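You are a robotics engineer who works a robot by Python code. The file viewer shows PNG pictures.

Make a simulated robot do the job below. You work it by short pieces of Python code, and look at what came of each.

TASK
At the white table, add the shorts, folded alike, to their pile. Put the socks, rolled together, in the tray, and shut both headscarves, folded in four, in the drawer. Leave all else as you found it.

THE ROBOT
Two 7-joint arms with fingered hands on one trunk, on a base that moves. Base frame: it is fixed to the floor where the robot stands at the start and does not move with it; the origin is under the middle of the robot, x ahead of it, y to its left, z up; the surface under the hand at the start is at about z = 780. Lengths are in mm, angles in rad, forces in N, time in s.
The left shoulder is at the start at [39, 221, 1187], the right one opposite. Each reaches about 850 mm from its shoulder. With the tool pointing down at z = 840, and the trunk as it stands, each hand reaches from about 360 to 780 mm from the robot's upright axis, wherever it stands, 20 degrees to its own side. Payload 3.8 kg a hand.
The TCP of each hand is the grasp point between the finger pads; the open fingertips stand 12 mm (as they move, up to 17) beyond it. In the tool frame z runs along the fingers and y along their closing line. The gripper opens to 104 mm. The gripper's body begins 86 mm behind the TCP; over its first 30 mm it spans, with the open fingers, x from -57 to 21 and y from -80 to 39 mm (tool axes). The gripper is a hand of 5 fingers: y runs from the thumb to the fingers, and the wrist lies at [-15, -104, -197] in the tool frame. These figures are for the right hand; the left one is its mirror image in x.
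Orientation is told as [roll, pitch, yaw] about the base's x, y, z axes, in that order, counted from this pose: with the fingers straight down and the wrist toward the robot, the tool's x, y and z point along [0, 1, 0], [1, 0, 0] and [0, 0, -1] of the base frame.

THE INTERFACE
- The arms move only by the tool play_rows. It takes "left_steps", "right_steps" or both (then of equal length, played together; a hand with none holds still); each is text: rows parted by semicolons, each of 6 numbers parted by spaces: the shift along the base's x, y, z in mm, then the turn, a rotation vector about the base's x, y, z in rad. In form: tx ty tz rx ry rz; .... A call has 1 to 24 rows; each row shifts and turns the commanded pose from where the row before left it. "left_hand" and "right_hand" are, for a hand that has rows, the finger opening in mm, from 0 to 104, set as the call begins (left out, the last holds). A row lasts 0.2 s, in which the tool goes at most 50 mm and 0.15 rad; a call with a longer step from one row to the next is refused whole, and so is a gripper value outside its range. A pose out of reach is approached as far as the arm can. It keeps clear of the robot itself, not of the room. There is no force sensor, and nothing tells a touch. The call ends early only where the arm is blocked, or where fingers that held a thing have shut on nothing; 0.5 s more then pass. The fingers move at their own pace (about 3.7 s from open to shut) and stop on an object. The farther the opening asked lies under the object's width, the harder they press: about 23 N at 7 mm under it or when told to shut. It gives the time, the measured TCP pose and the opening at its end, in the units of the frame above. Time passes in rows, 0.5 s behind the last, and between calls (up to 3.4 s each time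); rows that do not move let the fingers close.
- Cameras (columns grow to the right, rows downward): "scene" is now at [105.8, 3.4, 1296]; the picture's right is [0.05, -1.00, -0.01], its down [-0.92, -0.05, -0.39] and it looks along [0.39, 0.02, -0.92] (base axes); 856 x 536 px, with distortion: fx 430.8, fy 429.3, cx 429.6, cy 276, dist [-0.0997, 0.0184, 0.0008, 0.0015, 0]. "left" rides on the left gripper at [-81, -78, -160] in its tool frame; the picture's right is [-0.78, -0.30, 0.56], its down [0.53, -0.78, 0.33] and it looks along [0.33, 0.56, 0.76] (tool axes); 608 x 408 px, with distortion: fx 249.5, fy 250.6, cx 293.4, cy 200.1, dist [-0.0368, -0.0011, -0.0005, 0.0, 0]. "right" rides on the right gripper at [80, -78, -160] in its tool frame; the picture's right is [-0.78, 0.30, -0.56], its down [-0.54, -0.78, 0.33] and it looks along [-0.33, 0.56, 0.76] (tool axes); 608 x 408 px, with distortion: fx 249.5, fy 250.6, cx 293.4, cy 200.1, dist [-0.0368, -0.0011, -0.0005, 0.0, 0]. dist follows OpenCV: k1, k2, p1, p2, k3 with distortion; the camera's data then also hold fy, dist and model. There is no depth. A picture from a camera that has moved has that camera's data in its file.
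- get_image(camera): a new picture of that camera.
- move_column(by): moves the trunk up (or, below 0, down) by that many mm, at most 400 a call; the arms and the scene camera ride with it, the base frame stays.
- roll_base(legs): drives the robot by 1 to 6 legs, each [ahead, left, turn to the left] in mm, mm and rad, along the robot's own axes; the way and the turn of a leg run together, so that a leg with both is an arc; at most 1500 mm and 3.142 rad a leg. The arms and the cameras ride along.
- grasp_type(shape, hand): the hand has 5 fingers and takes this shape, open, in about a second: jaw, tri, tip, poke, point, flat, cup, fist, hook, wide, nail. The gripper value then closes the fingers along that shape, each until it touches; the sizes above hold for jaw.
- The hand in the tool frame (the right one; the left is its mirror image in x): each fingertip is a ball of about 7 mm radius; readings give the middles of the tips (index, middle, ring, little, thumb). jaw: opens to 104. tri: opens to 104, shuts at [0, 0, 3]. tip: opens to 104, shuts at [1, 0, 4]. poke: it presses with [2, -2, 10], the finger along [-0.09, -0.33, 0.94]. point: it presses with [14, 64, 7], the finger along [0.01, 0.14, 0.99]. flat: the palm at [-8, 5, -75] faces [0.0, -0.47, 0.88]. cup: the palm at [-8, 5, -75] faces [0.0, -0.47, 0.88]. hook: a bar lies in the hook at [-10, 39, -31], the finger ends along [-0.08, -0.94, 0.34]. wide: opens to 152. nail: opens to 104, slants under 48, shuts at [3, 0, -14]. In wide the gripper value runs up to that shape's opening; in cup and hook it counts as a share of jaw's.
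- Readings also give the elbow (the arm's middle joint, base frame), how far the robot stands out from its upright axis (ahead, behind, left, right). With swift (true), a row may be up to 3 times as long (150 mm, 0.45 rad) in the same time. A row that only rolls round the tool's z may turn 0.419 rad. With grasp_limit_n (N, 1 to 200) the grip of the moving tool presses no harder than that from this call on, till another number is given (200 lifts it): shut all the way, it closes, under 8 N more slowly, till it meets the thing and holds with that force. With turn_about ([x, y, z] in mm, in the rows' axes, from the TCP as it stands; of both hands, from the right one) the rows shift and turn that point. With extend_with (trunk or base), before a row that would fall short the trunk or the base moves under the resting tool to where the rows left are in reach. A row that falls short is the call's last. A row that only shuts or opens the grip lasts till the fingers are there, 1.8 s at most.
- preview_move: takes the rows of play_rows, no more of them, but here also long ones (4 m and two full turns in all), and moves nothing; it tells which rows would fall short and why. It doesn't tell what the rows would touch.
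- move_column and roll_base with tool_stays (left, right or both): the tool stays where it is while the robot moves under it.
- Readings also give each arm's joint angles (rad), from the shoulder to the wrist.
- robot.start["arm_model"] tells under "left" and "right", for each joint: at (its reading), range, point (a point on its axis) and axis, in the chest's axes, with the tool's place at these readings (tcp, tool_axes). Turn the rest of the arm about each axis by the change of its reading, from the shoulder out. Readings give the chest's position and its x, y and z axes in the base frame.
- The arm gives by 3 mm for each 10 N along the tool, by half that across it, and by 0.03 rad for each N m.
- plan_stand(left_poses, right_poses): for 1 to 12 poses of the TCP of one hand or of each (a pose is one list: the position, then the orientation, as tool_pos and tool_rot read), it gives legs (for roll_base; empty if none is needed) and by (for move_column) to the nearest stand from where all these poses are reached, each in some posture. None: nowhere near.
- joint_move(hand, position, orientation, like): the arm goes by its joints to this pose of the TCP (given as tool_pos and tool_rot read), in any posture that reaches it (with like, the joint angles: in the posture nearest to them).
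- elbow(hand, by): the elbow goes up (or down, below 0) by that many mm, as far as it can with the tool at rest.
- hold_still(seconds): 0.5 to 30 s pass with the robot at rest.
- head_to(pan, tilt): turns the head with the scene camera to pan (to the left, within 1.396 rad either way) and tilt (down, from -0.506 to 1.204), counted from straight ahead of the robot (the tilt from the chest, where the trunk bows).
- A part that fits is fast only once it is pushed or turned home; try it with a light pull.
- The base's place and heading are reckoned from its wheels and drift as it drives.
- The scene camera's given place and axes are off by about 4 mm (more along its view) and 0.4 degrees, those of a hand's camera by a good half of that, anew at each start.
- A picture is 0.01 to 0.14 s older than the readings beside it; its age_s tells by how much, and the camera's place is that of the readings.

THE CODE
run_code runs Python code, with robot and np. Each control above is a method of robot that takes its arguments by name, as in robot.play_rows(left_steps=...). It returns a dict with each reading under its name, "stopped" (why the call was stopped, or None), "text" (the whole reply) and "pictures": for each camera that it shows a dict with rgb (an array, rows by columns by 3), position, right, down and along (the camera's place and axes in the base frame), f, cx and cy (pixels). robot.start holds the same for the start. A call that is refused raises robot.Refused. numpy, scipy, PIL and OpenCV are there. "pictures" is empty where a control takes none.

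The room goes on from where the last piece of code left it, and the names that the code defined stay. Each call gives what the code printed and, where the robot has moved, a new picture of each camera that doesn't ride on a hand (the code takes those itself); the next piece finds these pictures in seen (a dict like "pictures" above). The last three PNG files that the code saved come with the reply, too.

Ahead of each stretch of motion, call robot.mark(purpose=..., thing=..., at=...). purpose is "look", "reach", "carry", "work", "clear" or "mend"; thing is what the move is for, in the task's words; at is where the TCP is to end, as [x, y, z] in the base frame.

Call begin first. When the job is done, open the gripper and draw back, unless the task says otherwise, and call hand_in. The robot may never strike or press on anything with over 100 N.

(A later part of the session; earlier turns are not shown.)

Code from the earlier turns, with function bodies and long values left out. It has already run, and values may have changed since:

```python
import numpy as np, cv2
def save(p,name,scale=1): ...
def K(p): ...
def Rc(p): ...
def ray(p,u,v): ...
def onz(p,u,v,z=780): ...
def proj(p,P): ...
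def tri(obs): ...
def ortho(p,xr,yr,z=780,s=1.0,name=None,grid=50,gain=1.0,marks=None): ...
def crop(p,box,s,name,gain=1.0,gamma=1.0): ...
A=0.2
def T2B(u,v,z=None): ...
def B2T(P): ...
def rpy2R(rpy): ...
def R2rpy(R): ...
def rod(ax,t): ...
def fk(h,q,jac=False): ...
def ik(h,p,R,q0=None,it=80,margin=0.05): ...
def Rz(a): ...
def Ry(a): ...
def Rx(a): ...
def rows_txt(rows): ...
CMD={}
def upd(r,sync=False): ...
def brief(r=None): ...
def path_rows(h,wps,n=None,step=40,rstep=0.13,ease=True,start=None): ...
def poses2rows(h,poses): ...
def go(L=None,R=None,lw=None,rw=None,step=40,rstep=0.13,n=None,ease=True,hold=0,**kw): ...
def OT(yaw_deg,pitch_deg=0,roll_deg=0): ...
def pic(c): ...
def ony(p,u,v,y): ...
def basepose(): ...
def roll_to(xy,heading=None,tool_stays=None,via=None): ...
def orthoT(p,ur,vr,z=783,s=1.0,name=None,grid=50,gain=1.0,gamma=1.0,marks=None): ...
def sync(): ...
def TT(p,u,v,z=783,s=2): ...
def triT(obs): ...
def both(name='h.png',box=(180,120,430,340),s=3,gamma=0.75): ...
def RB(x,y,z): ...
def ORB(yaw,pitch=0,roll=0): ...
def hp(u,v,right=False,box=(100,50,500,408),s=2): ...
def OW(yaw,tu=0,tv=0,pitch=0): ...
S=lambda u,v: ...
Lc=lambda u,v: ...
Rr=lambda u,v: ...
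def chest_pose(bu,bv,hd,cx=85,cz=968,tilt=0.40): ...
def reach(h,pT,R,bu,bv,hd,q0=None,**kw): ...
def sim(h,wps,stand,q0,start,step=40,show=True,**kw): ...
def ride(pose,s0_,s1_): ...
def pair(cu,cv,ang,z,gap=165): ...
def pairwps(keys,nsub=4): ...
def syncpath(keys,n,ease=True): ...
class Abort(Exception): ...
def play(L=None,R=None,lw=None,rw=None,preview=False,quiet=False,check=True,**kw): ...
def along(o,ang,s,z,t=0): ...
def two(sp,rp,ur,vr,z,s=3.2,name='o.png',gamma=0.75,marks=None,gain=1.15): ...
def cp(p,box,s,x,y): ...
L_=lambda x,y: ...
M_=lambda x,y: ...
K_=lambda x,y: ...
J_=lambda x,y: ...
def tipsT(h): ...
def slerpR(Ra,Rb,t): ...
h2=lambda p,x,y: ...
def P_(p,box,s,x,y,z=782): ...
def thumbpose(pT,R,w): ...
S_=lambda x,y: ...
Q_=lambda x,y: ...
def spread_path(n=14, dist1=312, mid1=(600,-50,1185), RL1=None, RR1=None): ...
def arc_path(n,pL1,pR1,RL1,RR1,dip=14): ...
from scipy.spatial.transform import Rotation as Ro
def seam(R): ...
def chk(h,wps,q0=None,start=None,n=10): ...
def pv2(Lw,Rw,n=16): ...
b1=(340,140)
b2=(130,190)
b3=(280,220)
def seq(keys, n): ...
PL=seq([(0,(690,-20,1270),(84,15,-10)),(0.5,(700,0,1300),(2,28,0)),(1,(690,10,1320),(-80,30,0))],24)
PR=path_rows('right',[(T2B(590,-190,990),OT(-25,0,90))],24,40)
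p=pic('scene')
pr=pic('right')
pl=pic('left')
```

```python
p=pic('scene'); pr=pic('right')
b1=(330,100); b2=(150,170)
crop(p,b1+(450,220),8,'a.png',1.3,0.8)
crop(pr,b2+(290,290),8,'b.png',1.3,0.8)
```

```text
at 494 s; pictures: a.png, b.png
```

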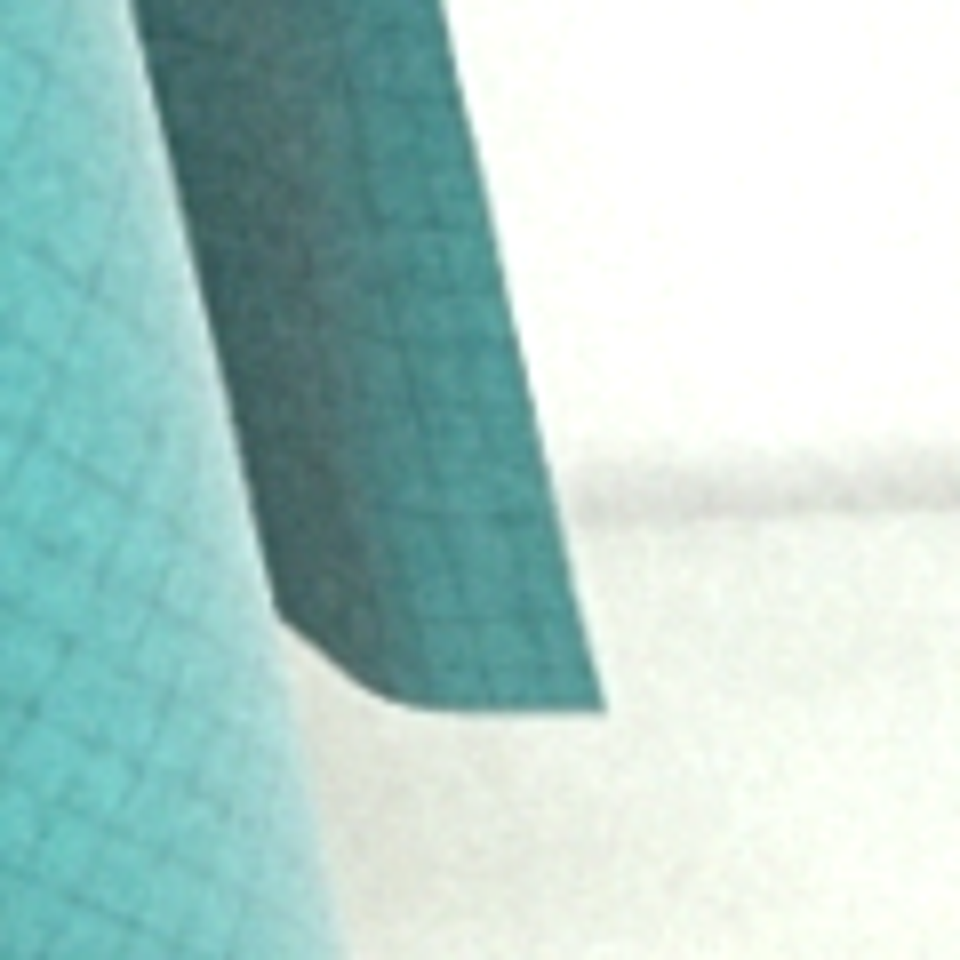

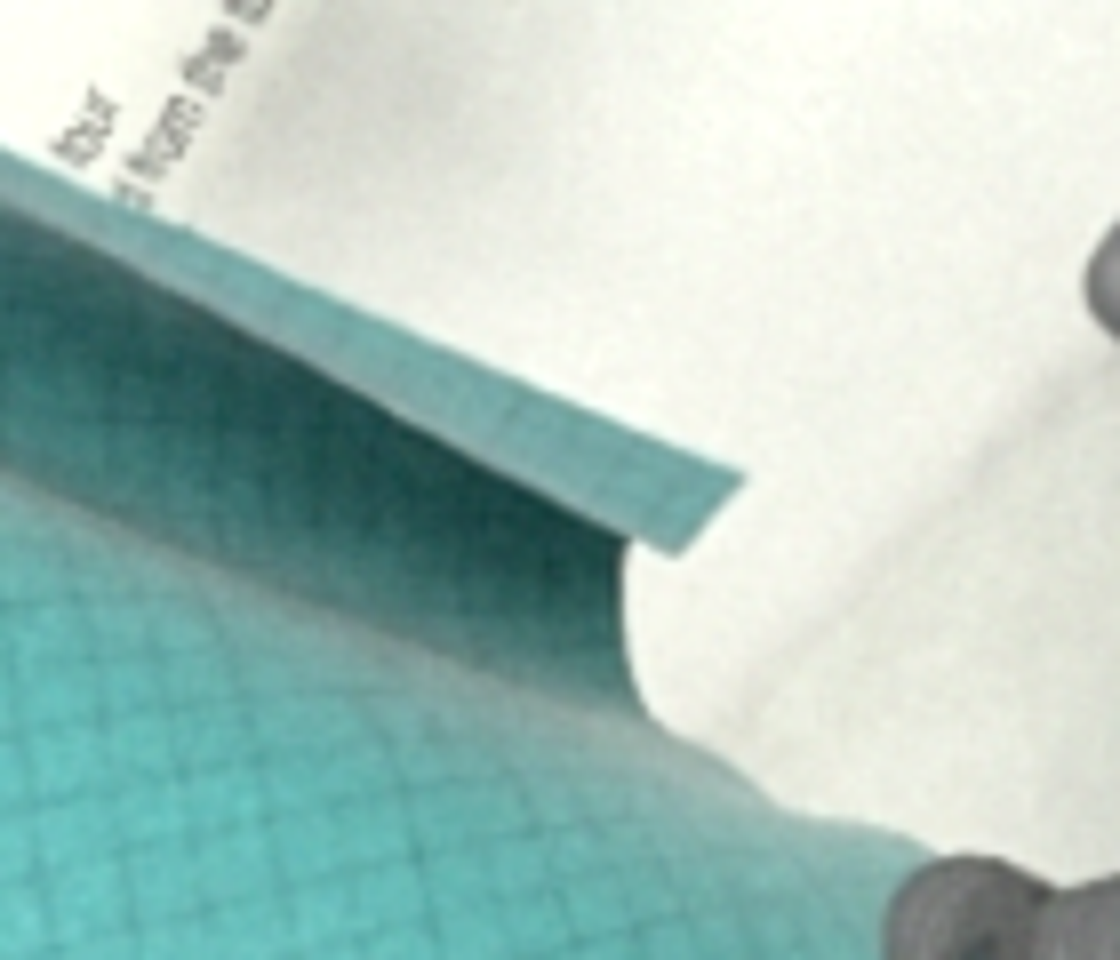

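```python
print('D',triT([cp(p,b1,8,608,714),cp(pr,b2,8,748,474)]))
for x,y in [(480,714),(420,710),(380,693),(330,655)]:
    print('bend',triT([cp(p,b1,8,x,y),cp(pr,b2,8,678,557)]))
for x,y in [(505,300),(470,130),(445,10)]:
    for x2,y2 in [(520,375),(350,303),(190,228),(10,148)]:
        X,res=triT([cp(p,b1,8,x,y),cp(pr,b2,8,x2,y2)])
        if res.max()<6: print('edge',X,res)
```

```text
D (array([703.3, -80.5, 986.2]), array([3.1, 3.1]))
bend (array([701.7, -59.1, 987.1]), array([1.7, 1.7]))
bend (array([710.9, -49.5, 983.2]), array([2.6, 2.6]))
bend (array([718.4, -42.7, 981.2]), array([2.1, 2.1]))
bend (array([729.5, -33.7, 979.5]), array([0.1, 0.1]))
edge [ 708.6  -66.5 1056.5] [0.3 0.3]
edge [ 709.5  -62.5 1083.4] [0.1 0.1]
edge [ 702.5  -61.7 1108.3] [3.3 3.3]
at 494 s; pictures: none, as the robot has not moved
```

```python
Rg=OT(-8,0,90); g=T2B(702,-63,1004)
robot.mark(purpose='reach',thing='teal headscarf',at=[float(x) for x in g])
go(R=[(g-75*Rg[:,2]-np.array([8,0,0]),Rg),(g,Rg)],rw=42,step=30)
p=pic('scene'); pr=pic('right')
b1=(340,110); b2=(220,140)
crop(p,b1+(480,230),7,'a.png',1.3,0.8)
crop(pr,b2+(400,320),6,'b.png',1.3,0.8)
print(tipsT('right'))
```

```text
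left pos [ 672.1  148.3 1322.1] T [ 688.2   11.8 1322.1] rot [0.005, -0.562, -1.274] w 0.0 err [-2.2  1.4  2.1] elbow [342.9, 349.1, 1269.2]
right pos [ 700.1   79.4 1002.2] T [ 701.9  -61.3 1002.2] rot [1.571, -0.002, 0.061] w 42.0 err [-0.4  1.7 -1.8] elbow [394.0, -372.9, 1015.9]
t 495.9 base [110.8, -28.2, 0.198] chest [113.1, -30.2, 1189.0] stopped None
[[ 730.2  -61.  1008.7]
 [ 729.8  -61.2  991.4]
 [ 729.9  -64.5  975.4]
 [ 731.   -77.9  959.1]
 [ 674.   -53.8 1002.3]]
at 496 s; pictures: scene, a.png, b.png
```

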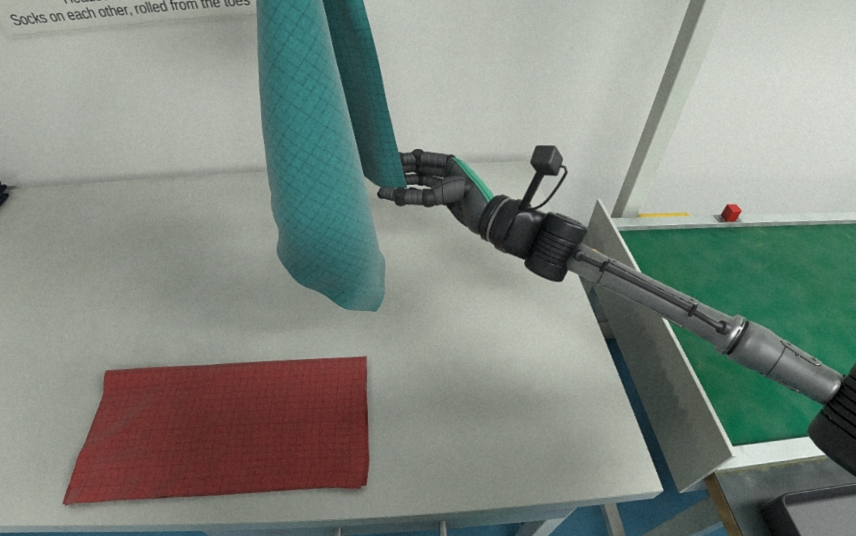

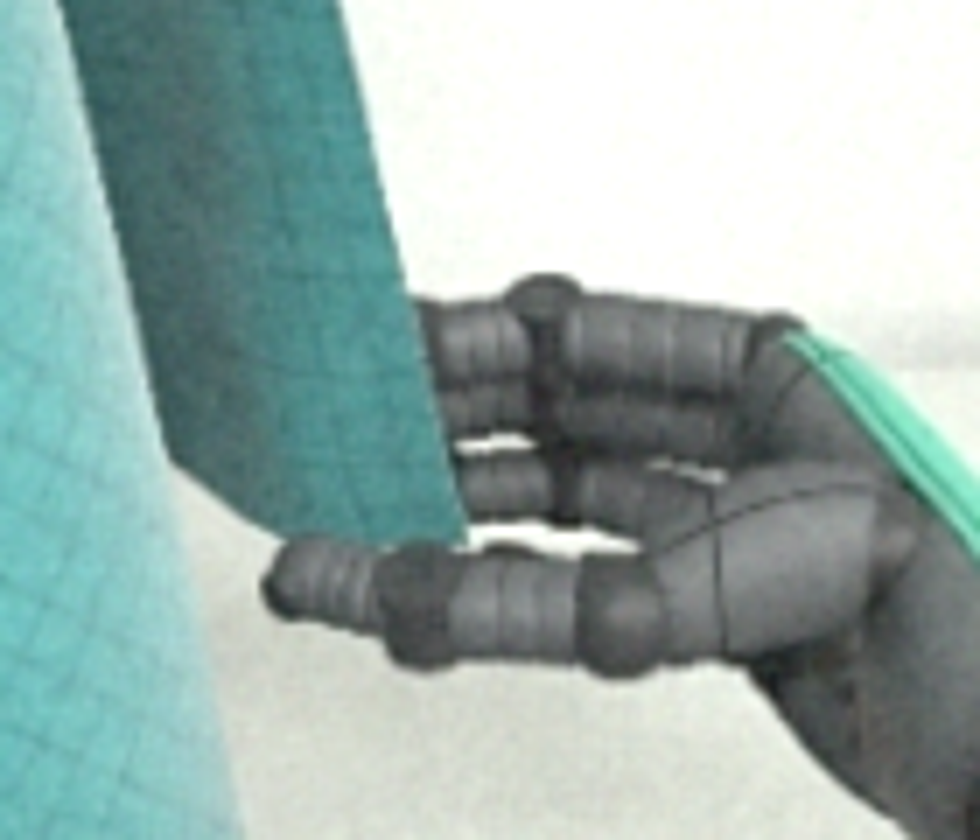

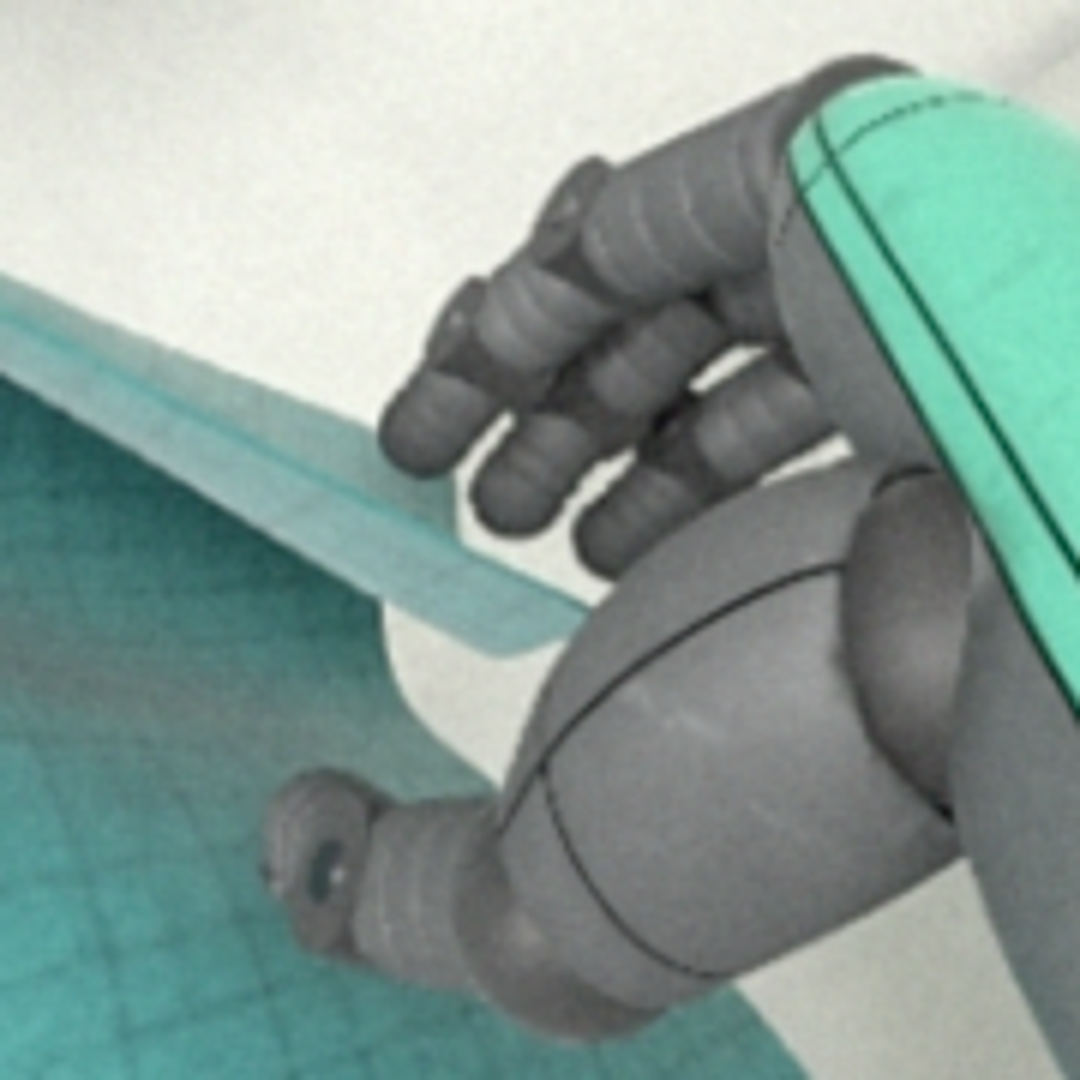

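```python
play(R=[CMD['right']],rw=0)
p=pic('scene'); pr=pic('right')
crop(p,b1+(480,230),7,'a.png',1.3,0.8)
crop(pr,b2+(400,320),6,'b.png',1.3,0.8)
```

```text
left pos [ 672.   148.6 1322.1] T [ 688.1   12.1 1322.1] rot [0.005, -0.562, -1.272] w 0.0 err [-2.3  1.7  2.1] elbow [342.9, 349.1, 1269.2]
right pos [ 700.    79.1 1002. ] T [ 701.8  -61.5 1002. ] rot [1.571, -0.002, 0.061] w 0.0 err [-0.5  1.4 -2. ] elbow [394.0, -372.9, 1015.9]
t 498.5 base [110.8, -28.2, 0.198] chest [113.1, -30.2, 1189.0] stopped None
at 499 s; pictures: scene, a.png, b.png
```

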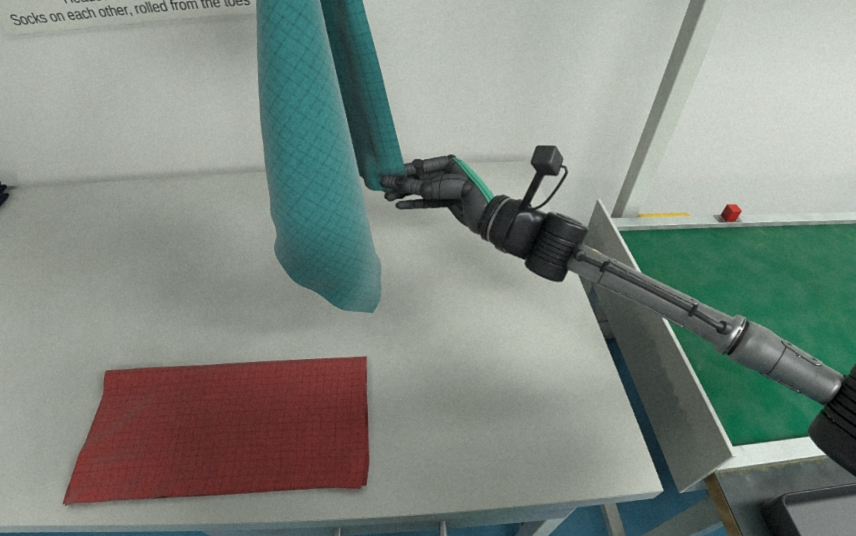

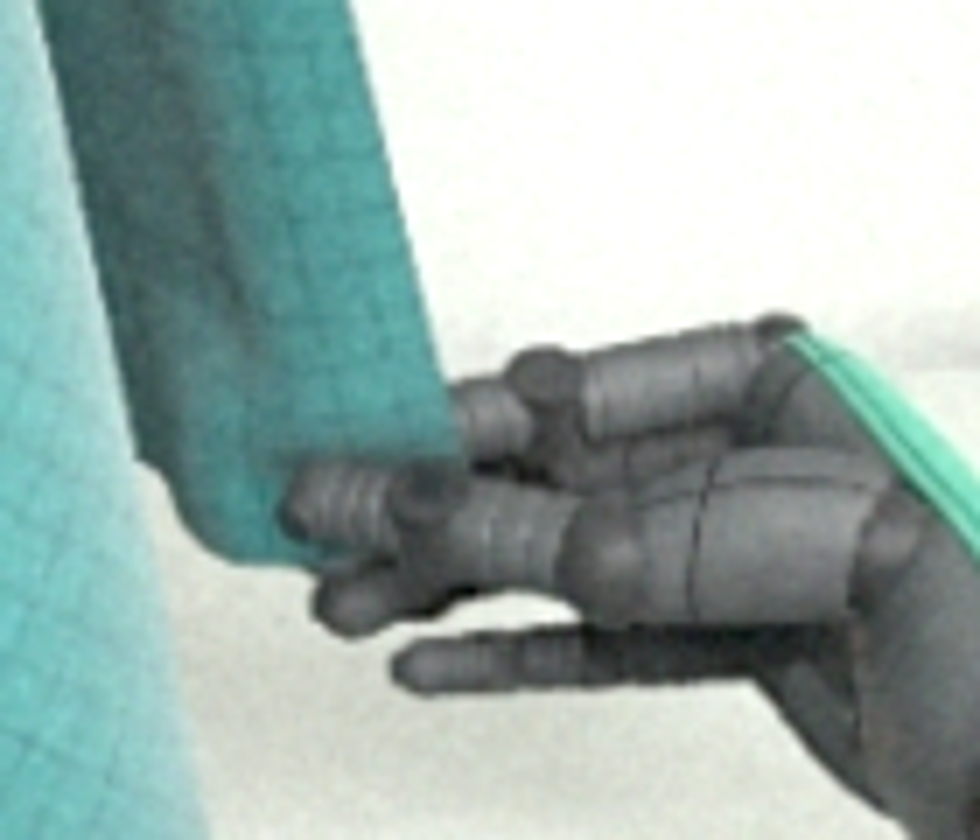

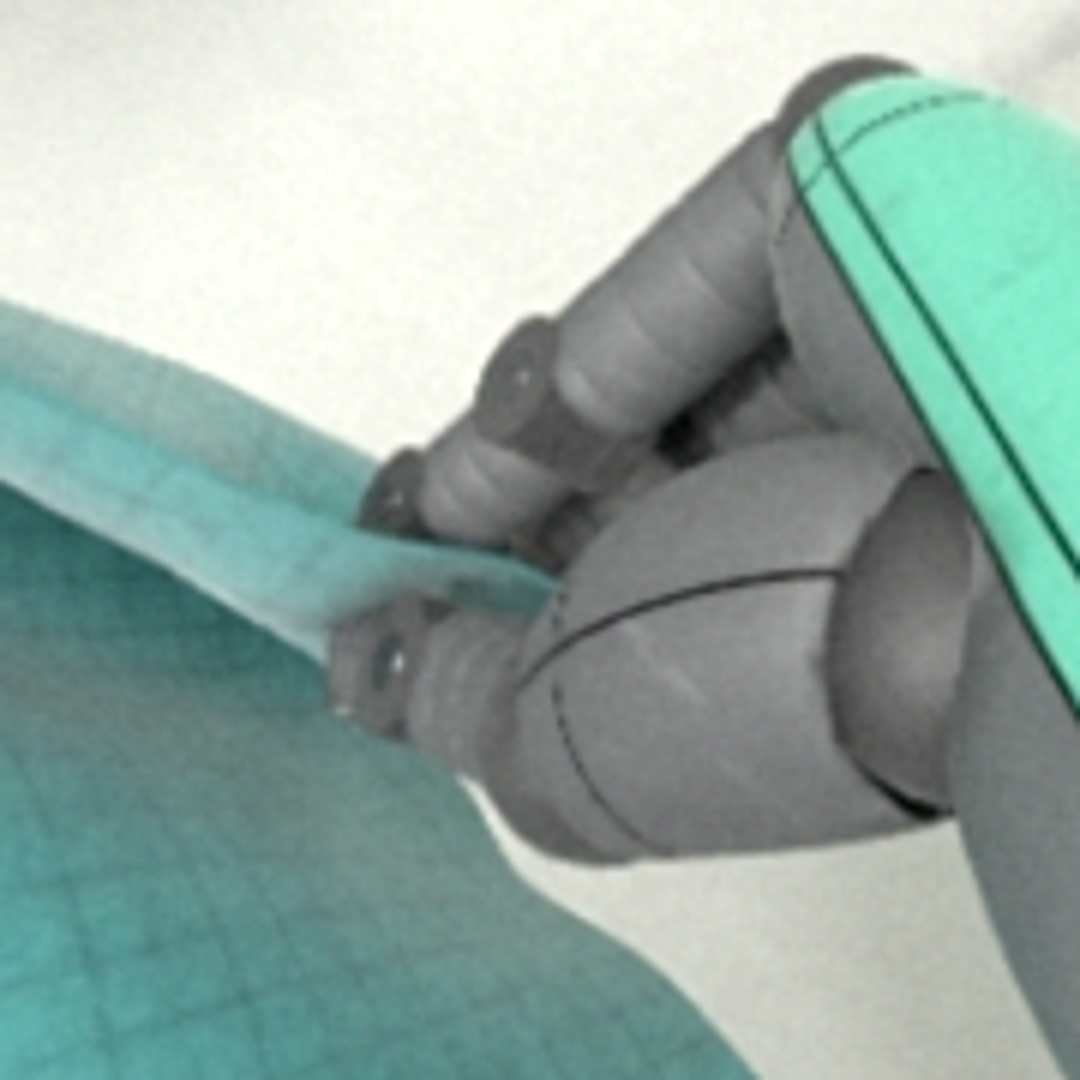

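```python
PL,PR=arc_path(15,(680,112,1195),(680,-212,1195),OT(-78,50,0),OT(0,20,0),dip=12)
play(PL,PR,preview=True)
robot.mark(purpose='work',thing='teal headscarf',at=[float(x) for x in PR[-1][0]])
play(PL,PR)
p=pic('scene'); pr=pic('right'); pl=pic('left')
save(p,'s.png',1.5); save(pr,'r.png',1.5); save(pl,'l.png',1.5)
```

```text
every row is in reach
left pos [ 642.4  246.8 1197. ] T [ 678.6  114.3 1197. ] rot [0.051, -0.903, -1.271] w 0.0 err [-1.8  1.9  2. ] elbow [274.3, 428.0, 1123.9]
right pos [ 708.3  -71.5 1192.8] T [ 680.  -210.8 1192.8] rot [0.002, -0.347, 0.197] w 0.0 err [-0.3  1.2 -2.2] elbow [364.1, -390.2, 1372.1]
t 503.0 base [110.8, -28.2, 0.198] chest [112.9, -30.2, 1189.3] stopped None
at 504 s; pictures: scene, s.png, r.png, l.png
```

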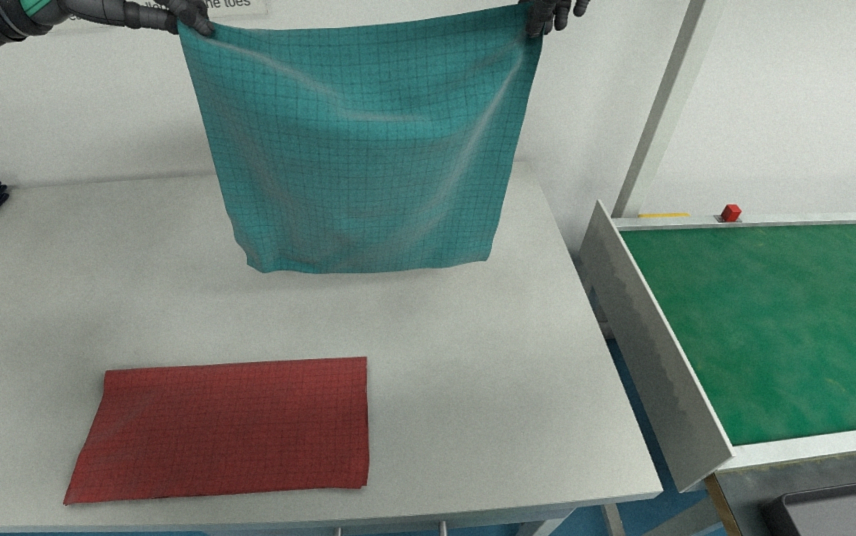

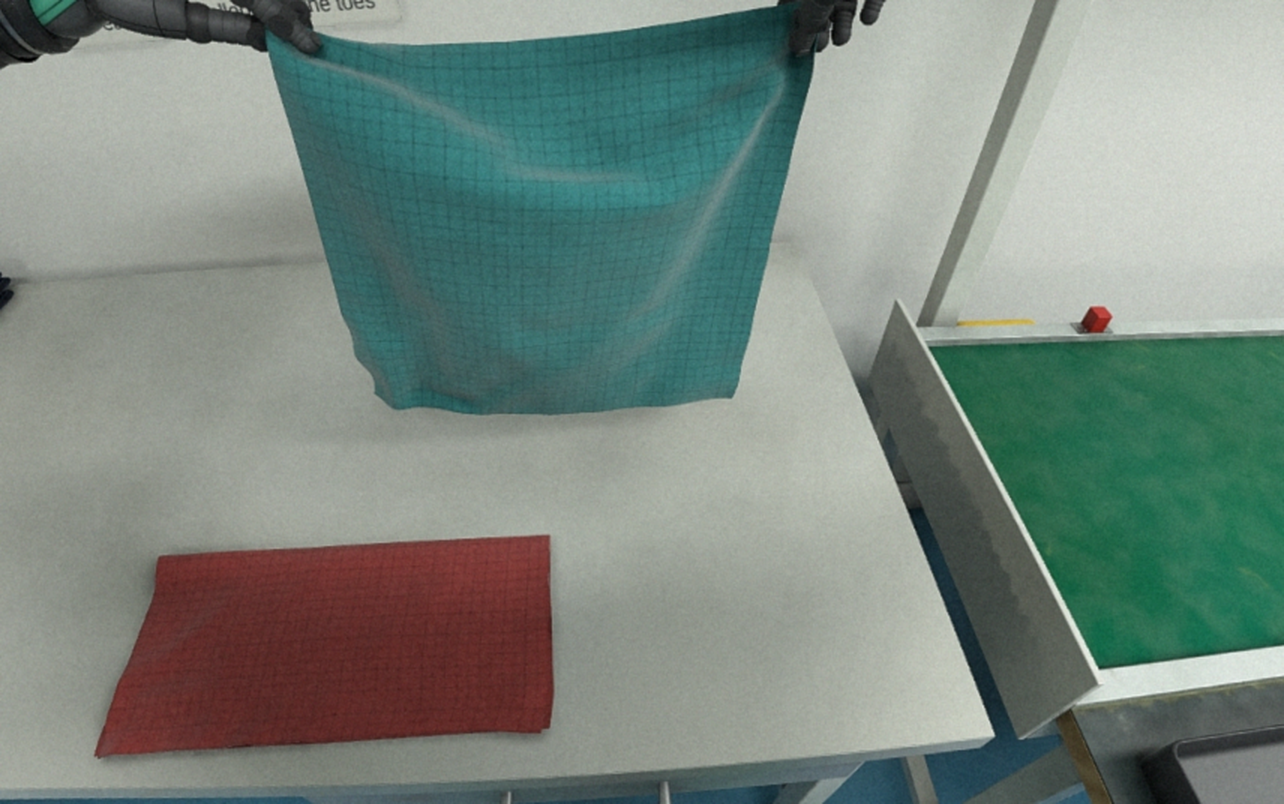

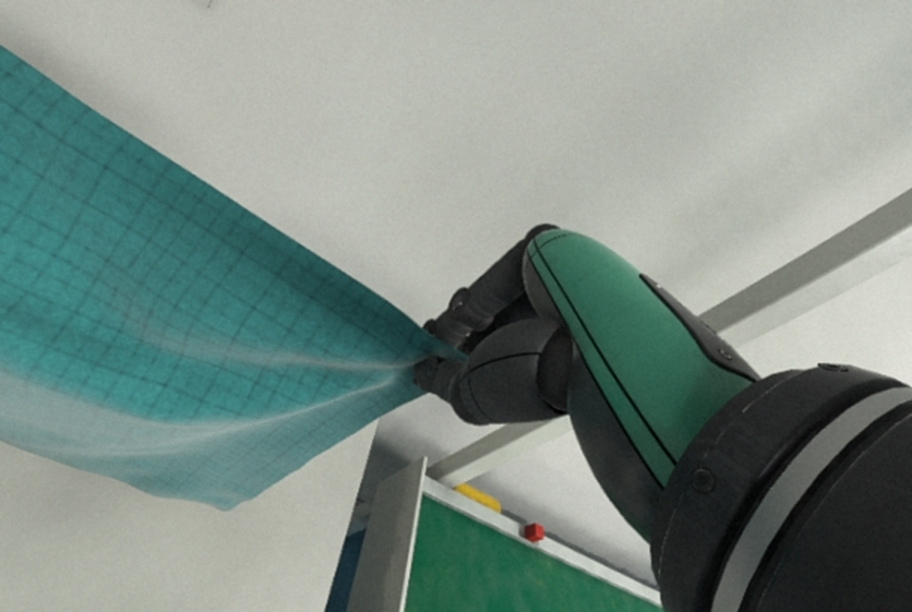

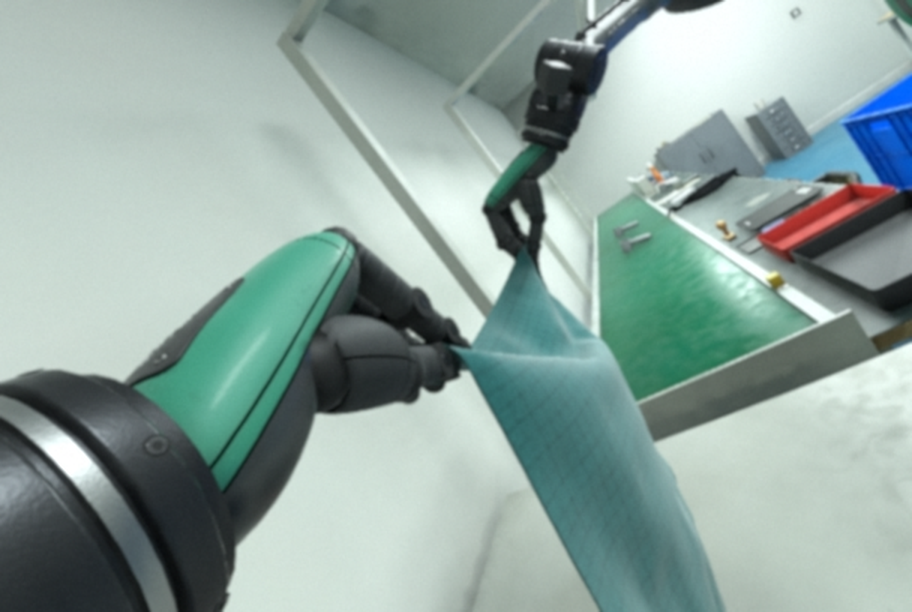

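```python
print('C',triT([(p,733/1.5,398/1.5),(pr,228/1.5,510/1.5)]))
def on_u(p,x,y,u):
    a=B2T(onz(p,x,y,0)) if False else None
    P0=B2T(np.array(p['position'])); P1=P_(p,(0,0),1,x+0.0,y+0.0,700.); P1=np.array([P1[0],P1[1],700.])
    return (P0+(P1-P0)*(u-P0[0])/(P1[0]-P0[0])).round()
for x,y in [(733,398),(550,415),(395,409),(375,392),(268,35),(790,5)]: print(on_u(p,x/1.5,y/1.5,678))
robot.mark(purpose='carry',thing='teal headscarf',at=[float(x) for x in T2B(597,444,1195)])
roll_to(T2B(20,606,0)[:2],heading=A)
r=robot.head_to(pan=0.0,tilt=0.85); upd(r)
p=pic('scene'); save(p,'s.png',1.5)
```

```text
C (array([ 703.2, -206.7,  826.3]), array([1.4, 1.4]))
[ 678. -200.  853.]
[678. -16. 845.]
[678. 133. 869.]
[678. 145. 893.]
[ 678.  127. 1205.]
[ 678. -199. 1210.]
left pos [ 435.2  864.  1197.1] T [ 598.2  760.3 1197.1] rot [0.051, -0.901, -1.276] w 0.0 err [-7.2  1.1  2.1] elbow [68.1, 1049.0, 1124.1]
right pos [ 499.5  545.1 1193.2] T [ 597.8  435.  1193.2] rot [-0.002, -0.346, 0.192] w 0.0 err [-5.6  0.1 -1.8] elbow [153.0, 230.0, 1372.0]
t 508.2 base [-92.4, 592.5, 0.193] chest [-95.6, 589.9, 1189.2] stopped None
at 509 s; pictures: scene, s.png
```

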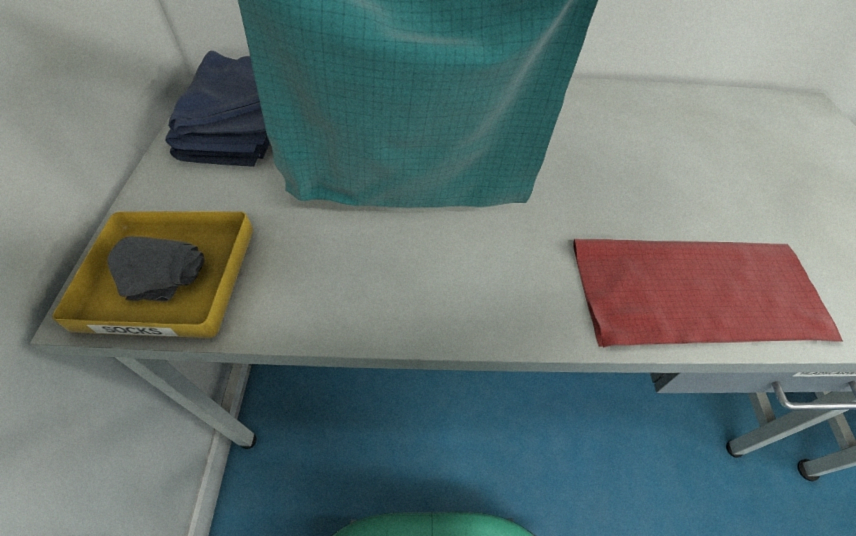

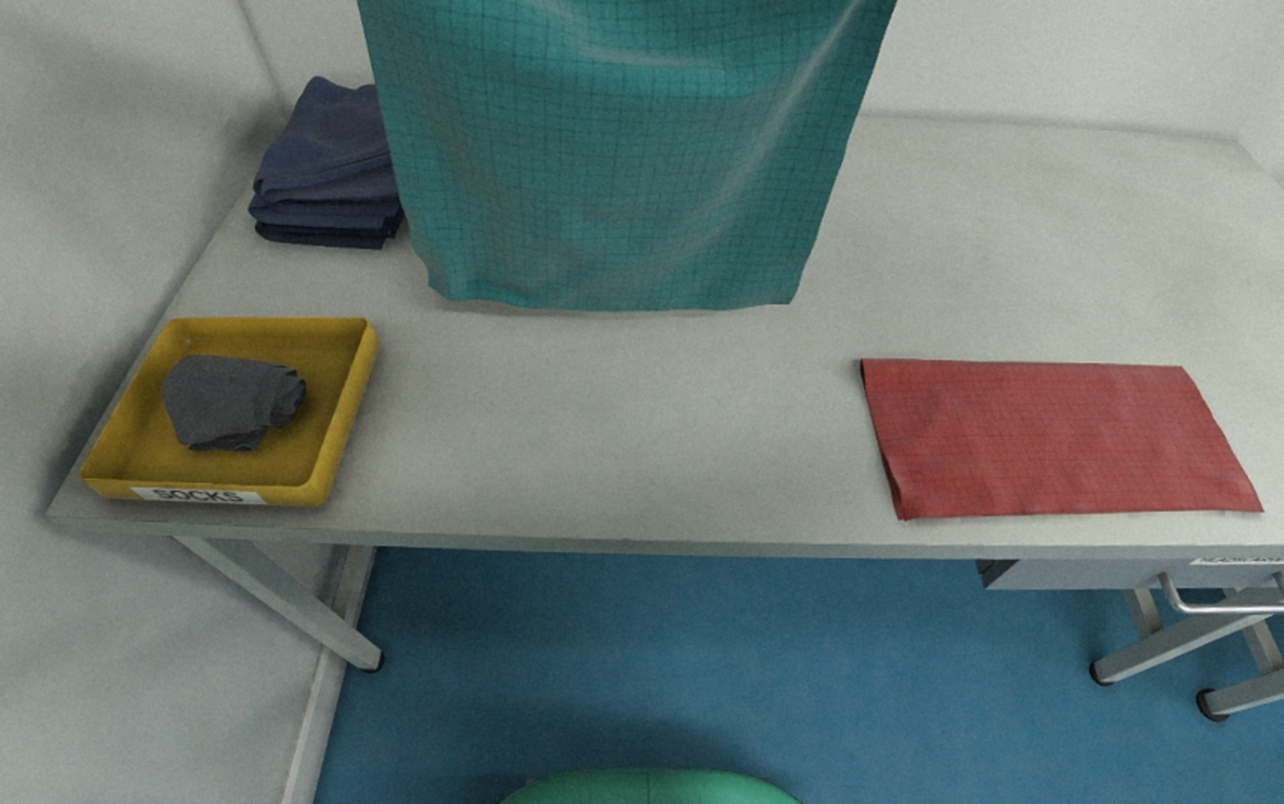

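```python
sync(); brief()
orthoT(p,(300,850),(-100,1200),780,1.0,'o.png',50)
bp=basepose(); bT=B2T(np.r_[bp[:2],0]); print(bT,bp)
```

```text
left pos [ 434.7  865.3 1196.8] T [ 597.9  761.7 1196.8] rot [0.051, -0.901, -1.276] w 0.0 err [0. 0. 0.] elbow [68.1, 1049.0, 1124.1]
right pos [ 499.2  546.4 1193.5] T [ 597.8  436.3 1193.5] rot [-0.002, -0.346, 0.193] w 0.0 err [0. 0. 0.] elbow [153.0, 230.0, 1372.0]
t 509.4 base [-92.4, 592.7, 0.193] chest [-95.7, 591.3, 1189.3] stopped None
[ 27.19316057 599.24250685   0.        ] [-9.240e+01  5.927e+02  1.930e-01]
at 509 s; pictures: o.png
```

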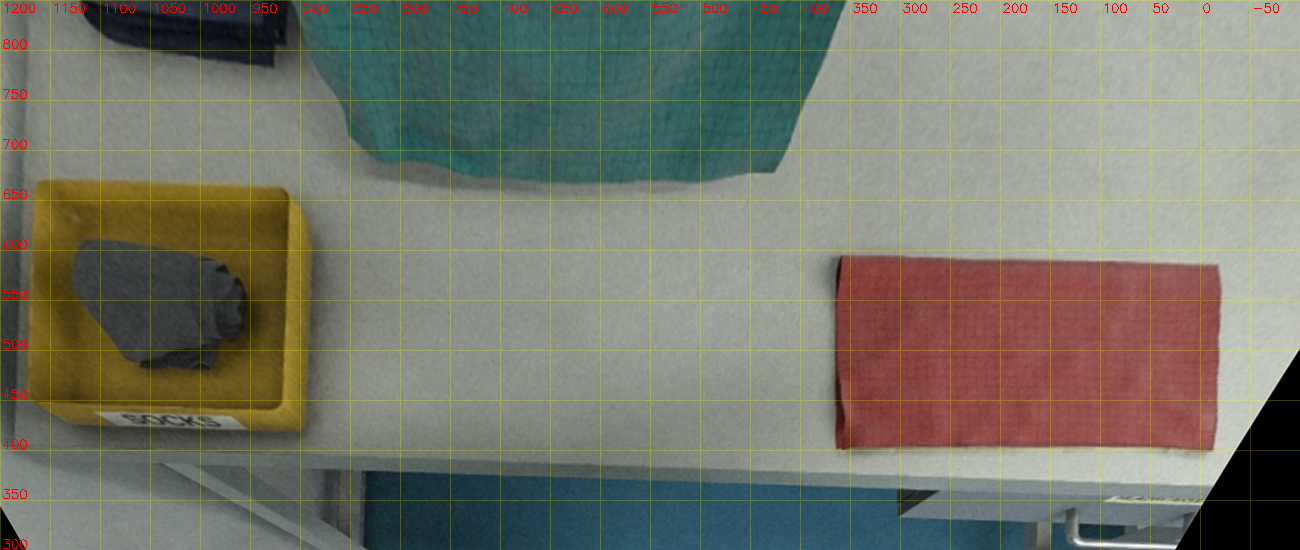

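```python
vc=615; hw=166
def two(keys,n):
    PL=seq([(t,(u,vL,z),oL) for t,u,z,vL,vR,oL,oR in keys],n)
    PR=seq([(t,(u,vR,z),oR) for t,u,z,vL,vR,oL,oR in keys],n)
    return PL,PR
keys=[(0,598,1195,761.7,436.3,(-83,51,1),(0,20,0)),
      (0.27,728,1160,vc+hw,vc-hw,(-80,48,0),(0,15,0)),
      (0.42,700,1120,vc+hw,vc-hw,(-80,45,0),(0,10,0)),
      (0.72,575,1035,vc+hw,vc-hw,(-80,42,0),(0,0,0)),
      (1,468,980,vc+hw,vc-hw,(-80,40,0),(0,-12,0))]
PL,PR=two(keys,24)
PL[0]=(PL[0][0],slerpR(CMD['left'][1],PL[0][1],0.5))
print([round(np.linalg.norm(a[0]-b[0])) for a,b in zip(PL[1:],PL[:-1])])
play(PL,PR,preview=True)
print(chk('left',[PL[-1],(T2B(662,vc+hw,800),OT(-78,22,0))]),chk('right',[PR[-1],(T2B(662,vc-hw,800),OT(0,-15,0))]))
print(pv2([PL[6],PL[-1],(T2B(662,vc+hw,800),OT(-78,22,0))],[PR[6],PR[-1],(T2B(662,vc-hw,800),OT(0,-15,0))],24))
```

```text
[26, 24, 22, 18, 14, 9, 10, 16, 19, 19, 23, 26, 27, 26, 25, 22, 20, 19, 18, 16, 15, 13, 12]
left hand would fall short: row 4, 5, 6, 7 (row 4: the arm is stretched; short by 12.0 mm and 0.0 rad; another posture of the arm reaches the last pose; with extend_with the robot looks for a place from which the rows are in reach)
(np.float64(21.4), array([ 1.14,  0.39, -0.98,  0.43,  2.12, -1.26, -1.74]), array([ 338.,  861., 1085.])) (np.float64(0.1), array([ 1.71,  0.32, -2.29,  1.  ,  1.74, -0.71,  0.74]), array([ 353.,  310., 1178.]))
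left hand would fall short: row 4, 5 (row 4: the arm is stretched; short by 21.0 mm and 0.017 rad; the last pose is in reach with the trunk moved by -100.0 mm; with extend_with the robot looks for a place from which the
at 509 s; pictures: scene
```

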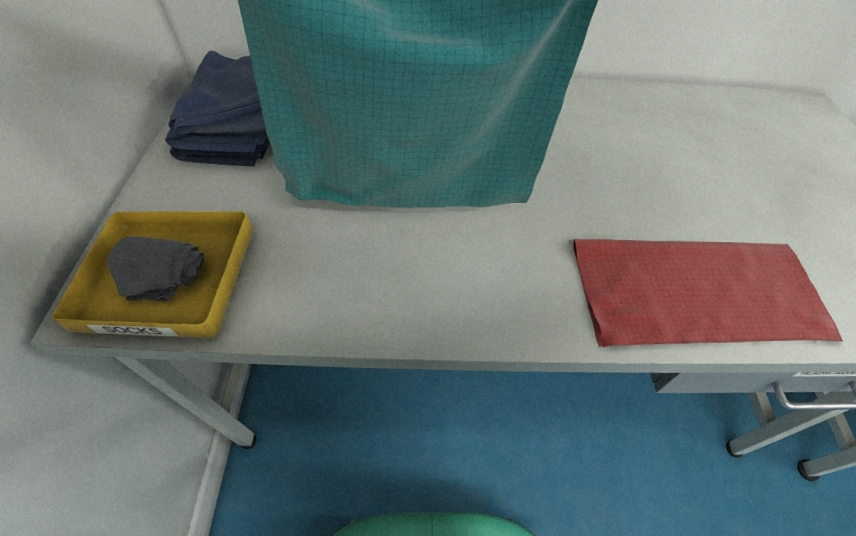

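```python
keys=[(0,598,1195,761.7,436.3,(-83,51,1),(0,20,0)),
      (0.27,702,1160,vc+hw,vc-hw,(-68,48,0),(0,15,0)),
      (0.42,675,1120,vc+hw,vc-hw,(-68,45,0),(0,10,0)),
      (0.72,552,1035,vc+hw,vc-hw,(-74,40,0),(0,-5,0)),
      (1,445,980,vc+hw,vc-hw,(-80,35,0),(0,-18,0))]
PL,PR=two(keys,24)
play(PL,PR,preview=True)
print(chk('left',[PL[-1],(T2B(640,vc+hw,800),OT(-72,18,0))]),chk('right',[PR[-1],(T2B(640,vc-hw,800),OT(0,-15,0))]))
print(pv2([PL[6],PL[-1],(T2B(640,vc+hw,800),OT(-72,18,0))],[PR[6],PR[-1],(T2B(640,vc-hw,800),OT(0,-15,0))],24))
```

```text
every row is in reach
(np.float64(0.1), array([ 1.05,  0.54, -1.  ,  0.76,  2.05, -1.08, -1.52]), array([ 288.,  951., 1046.])) (np.float64(0.1), array([ 1.77,  0.36, -2.34,  1.16,  1.67, -0.67,  0.86]), array([ 349.,  296., 1195.]))
every row is in reach
at 509 s; pictures: scene
```

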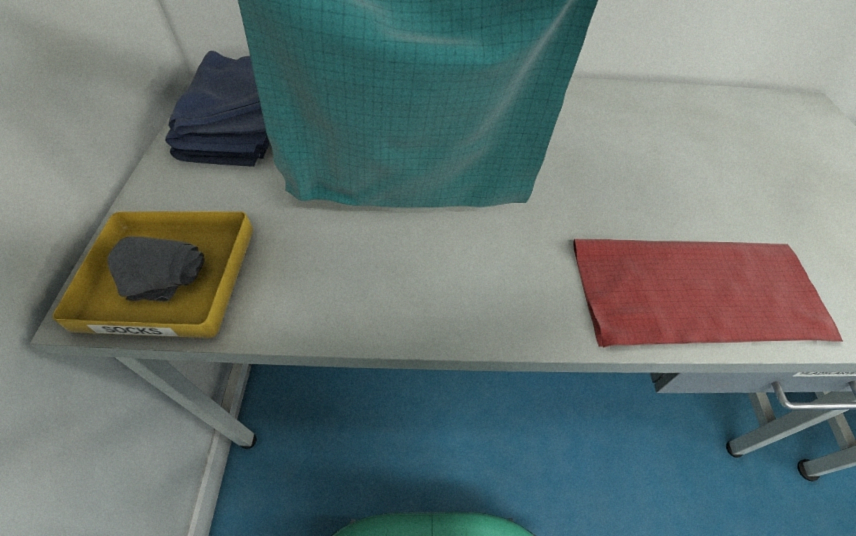

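```python
robot.mark(purpose='work',thing='teal headscarf',at=[float(x) for x in PR[-1][0]])
play(PL,PR)
p=pic('scene'); pr=pic('right'); pl=pic('left')
save(p,'s.png',1.5); save(pr,'r.png',1.5); save(pl,'l.png',1.5)
```

```text
left pos [280.7 853.3 980.1] T [444.6 780.5 980.1] rot [0.0, -0.612, -1.199] w 0.0 err [-0.3 -0.5  0.1] elbow [-98.1, 1104.1, 1128.0]
right pos [346.  528.3 979.9] T [444.1 449.  979.9] rot [0.002, 0.316, 0.199] w 0.0 err [-0.9 -0.2 -0.1] elbow [200.0, 206.9, 1281.8]
t 514.9 base [-92.4, 592.7, 0.193] chest [-95.6, 591.5, 1189.2] stopped None
at 515 s; pictures: scene, s.png, r.png, l.png
```

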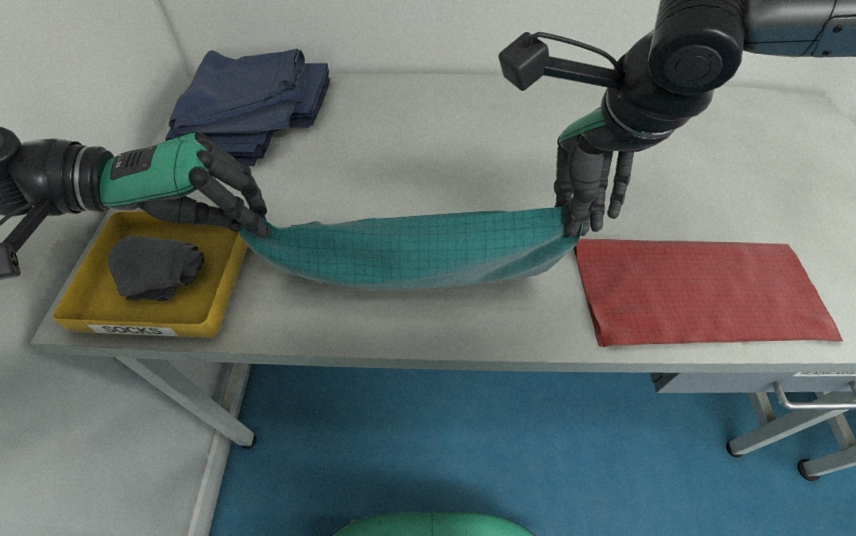

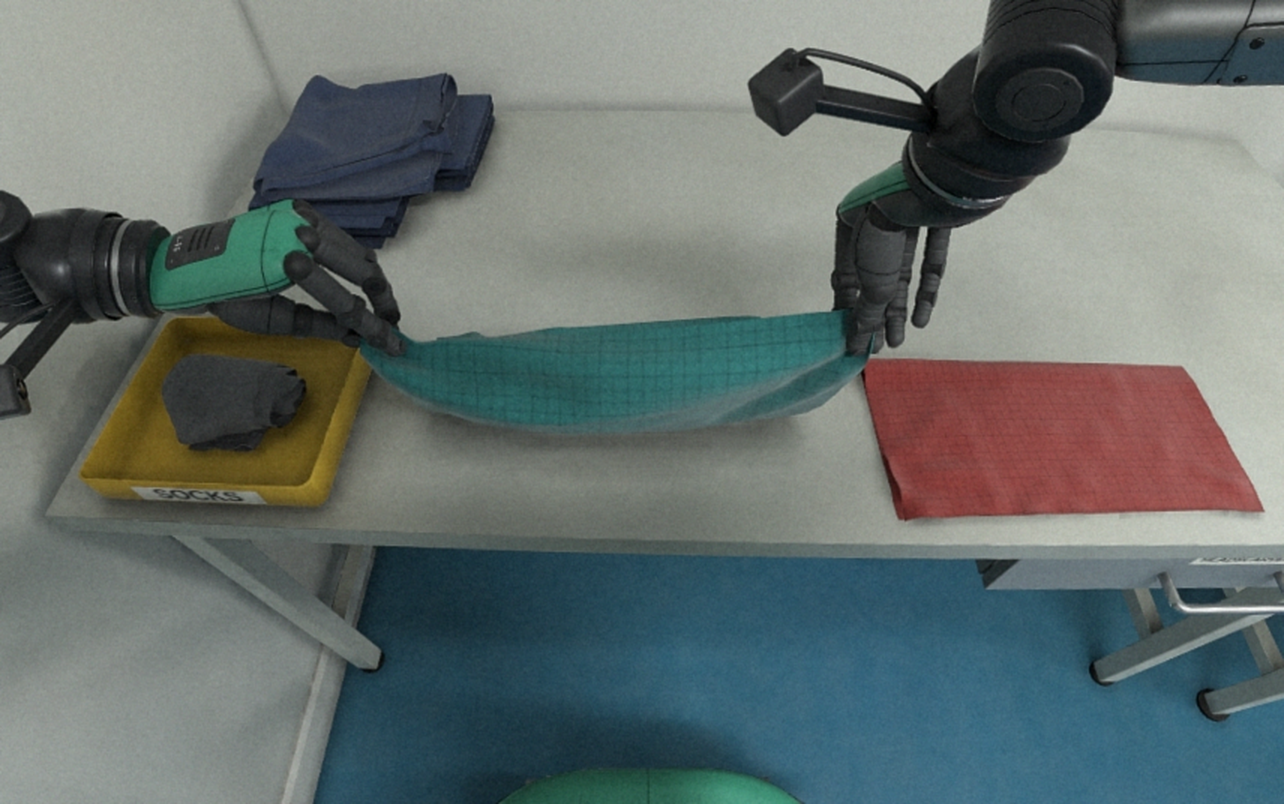

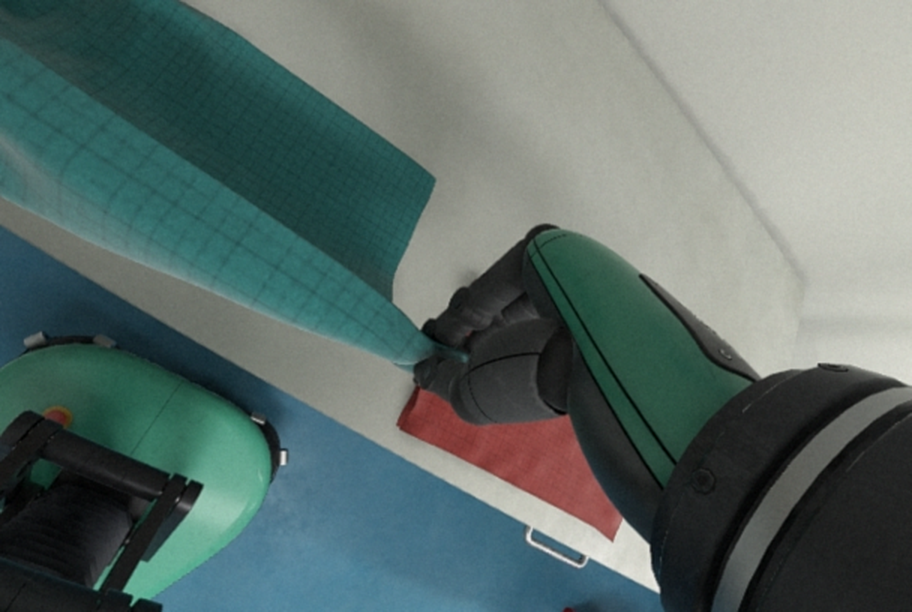

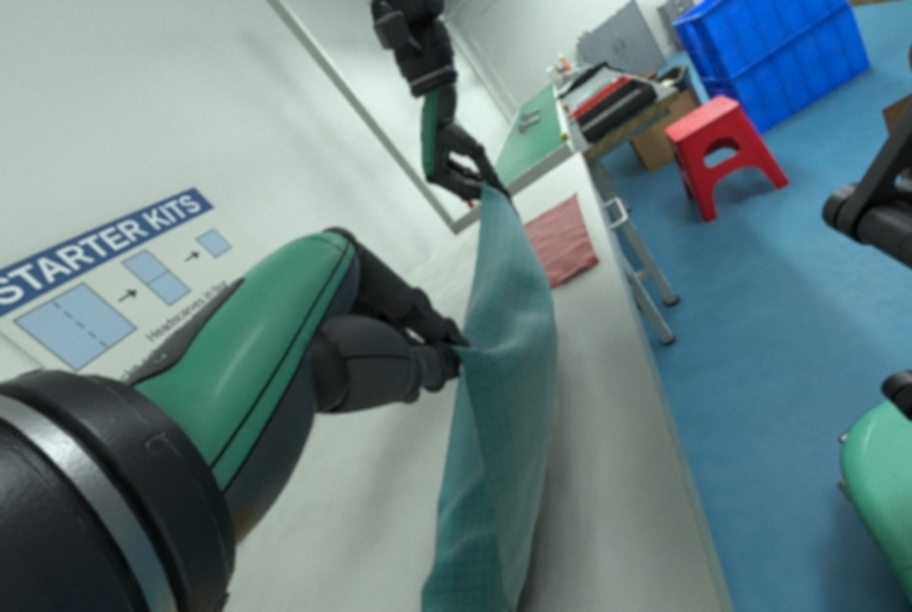

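```python
orthoT(pr,(380,750),(350,900),781,2,'o1.png',50,1.4,0.8)
orthoT(pl,(380,750),(350,900),781,2,'o2.png',50,1.2,0.9)
orthoT(p,(380,750),(350,900),781,2,'o3.png',50,1.2,0.9)
```

```text
at 515 s; pictures: o1.png, o2.png, o3.png
```

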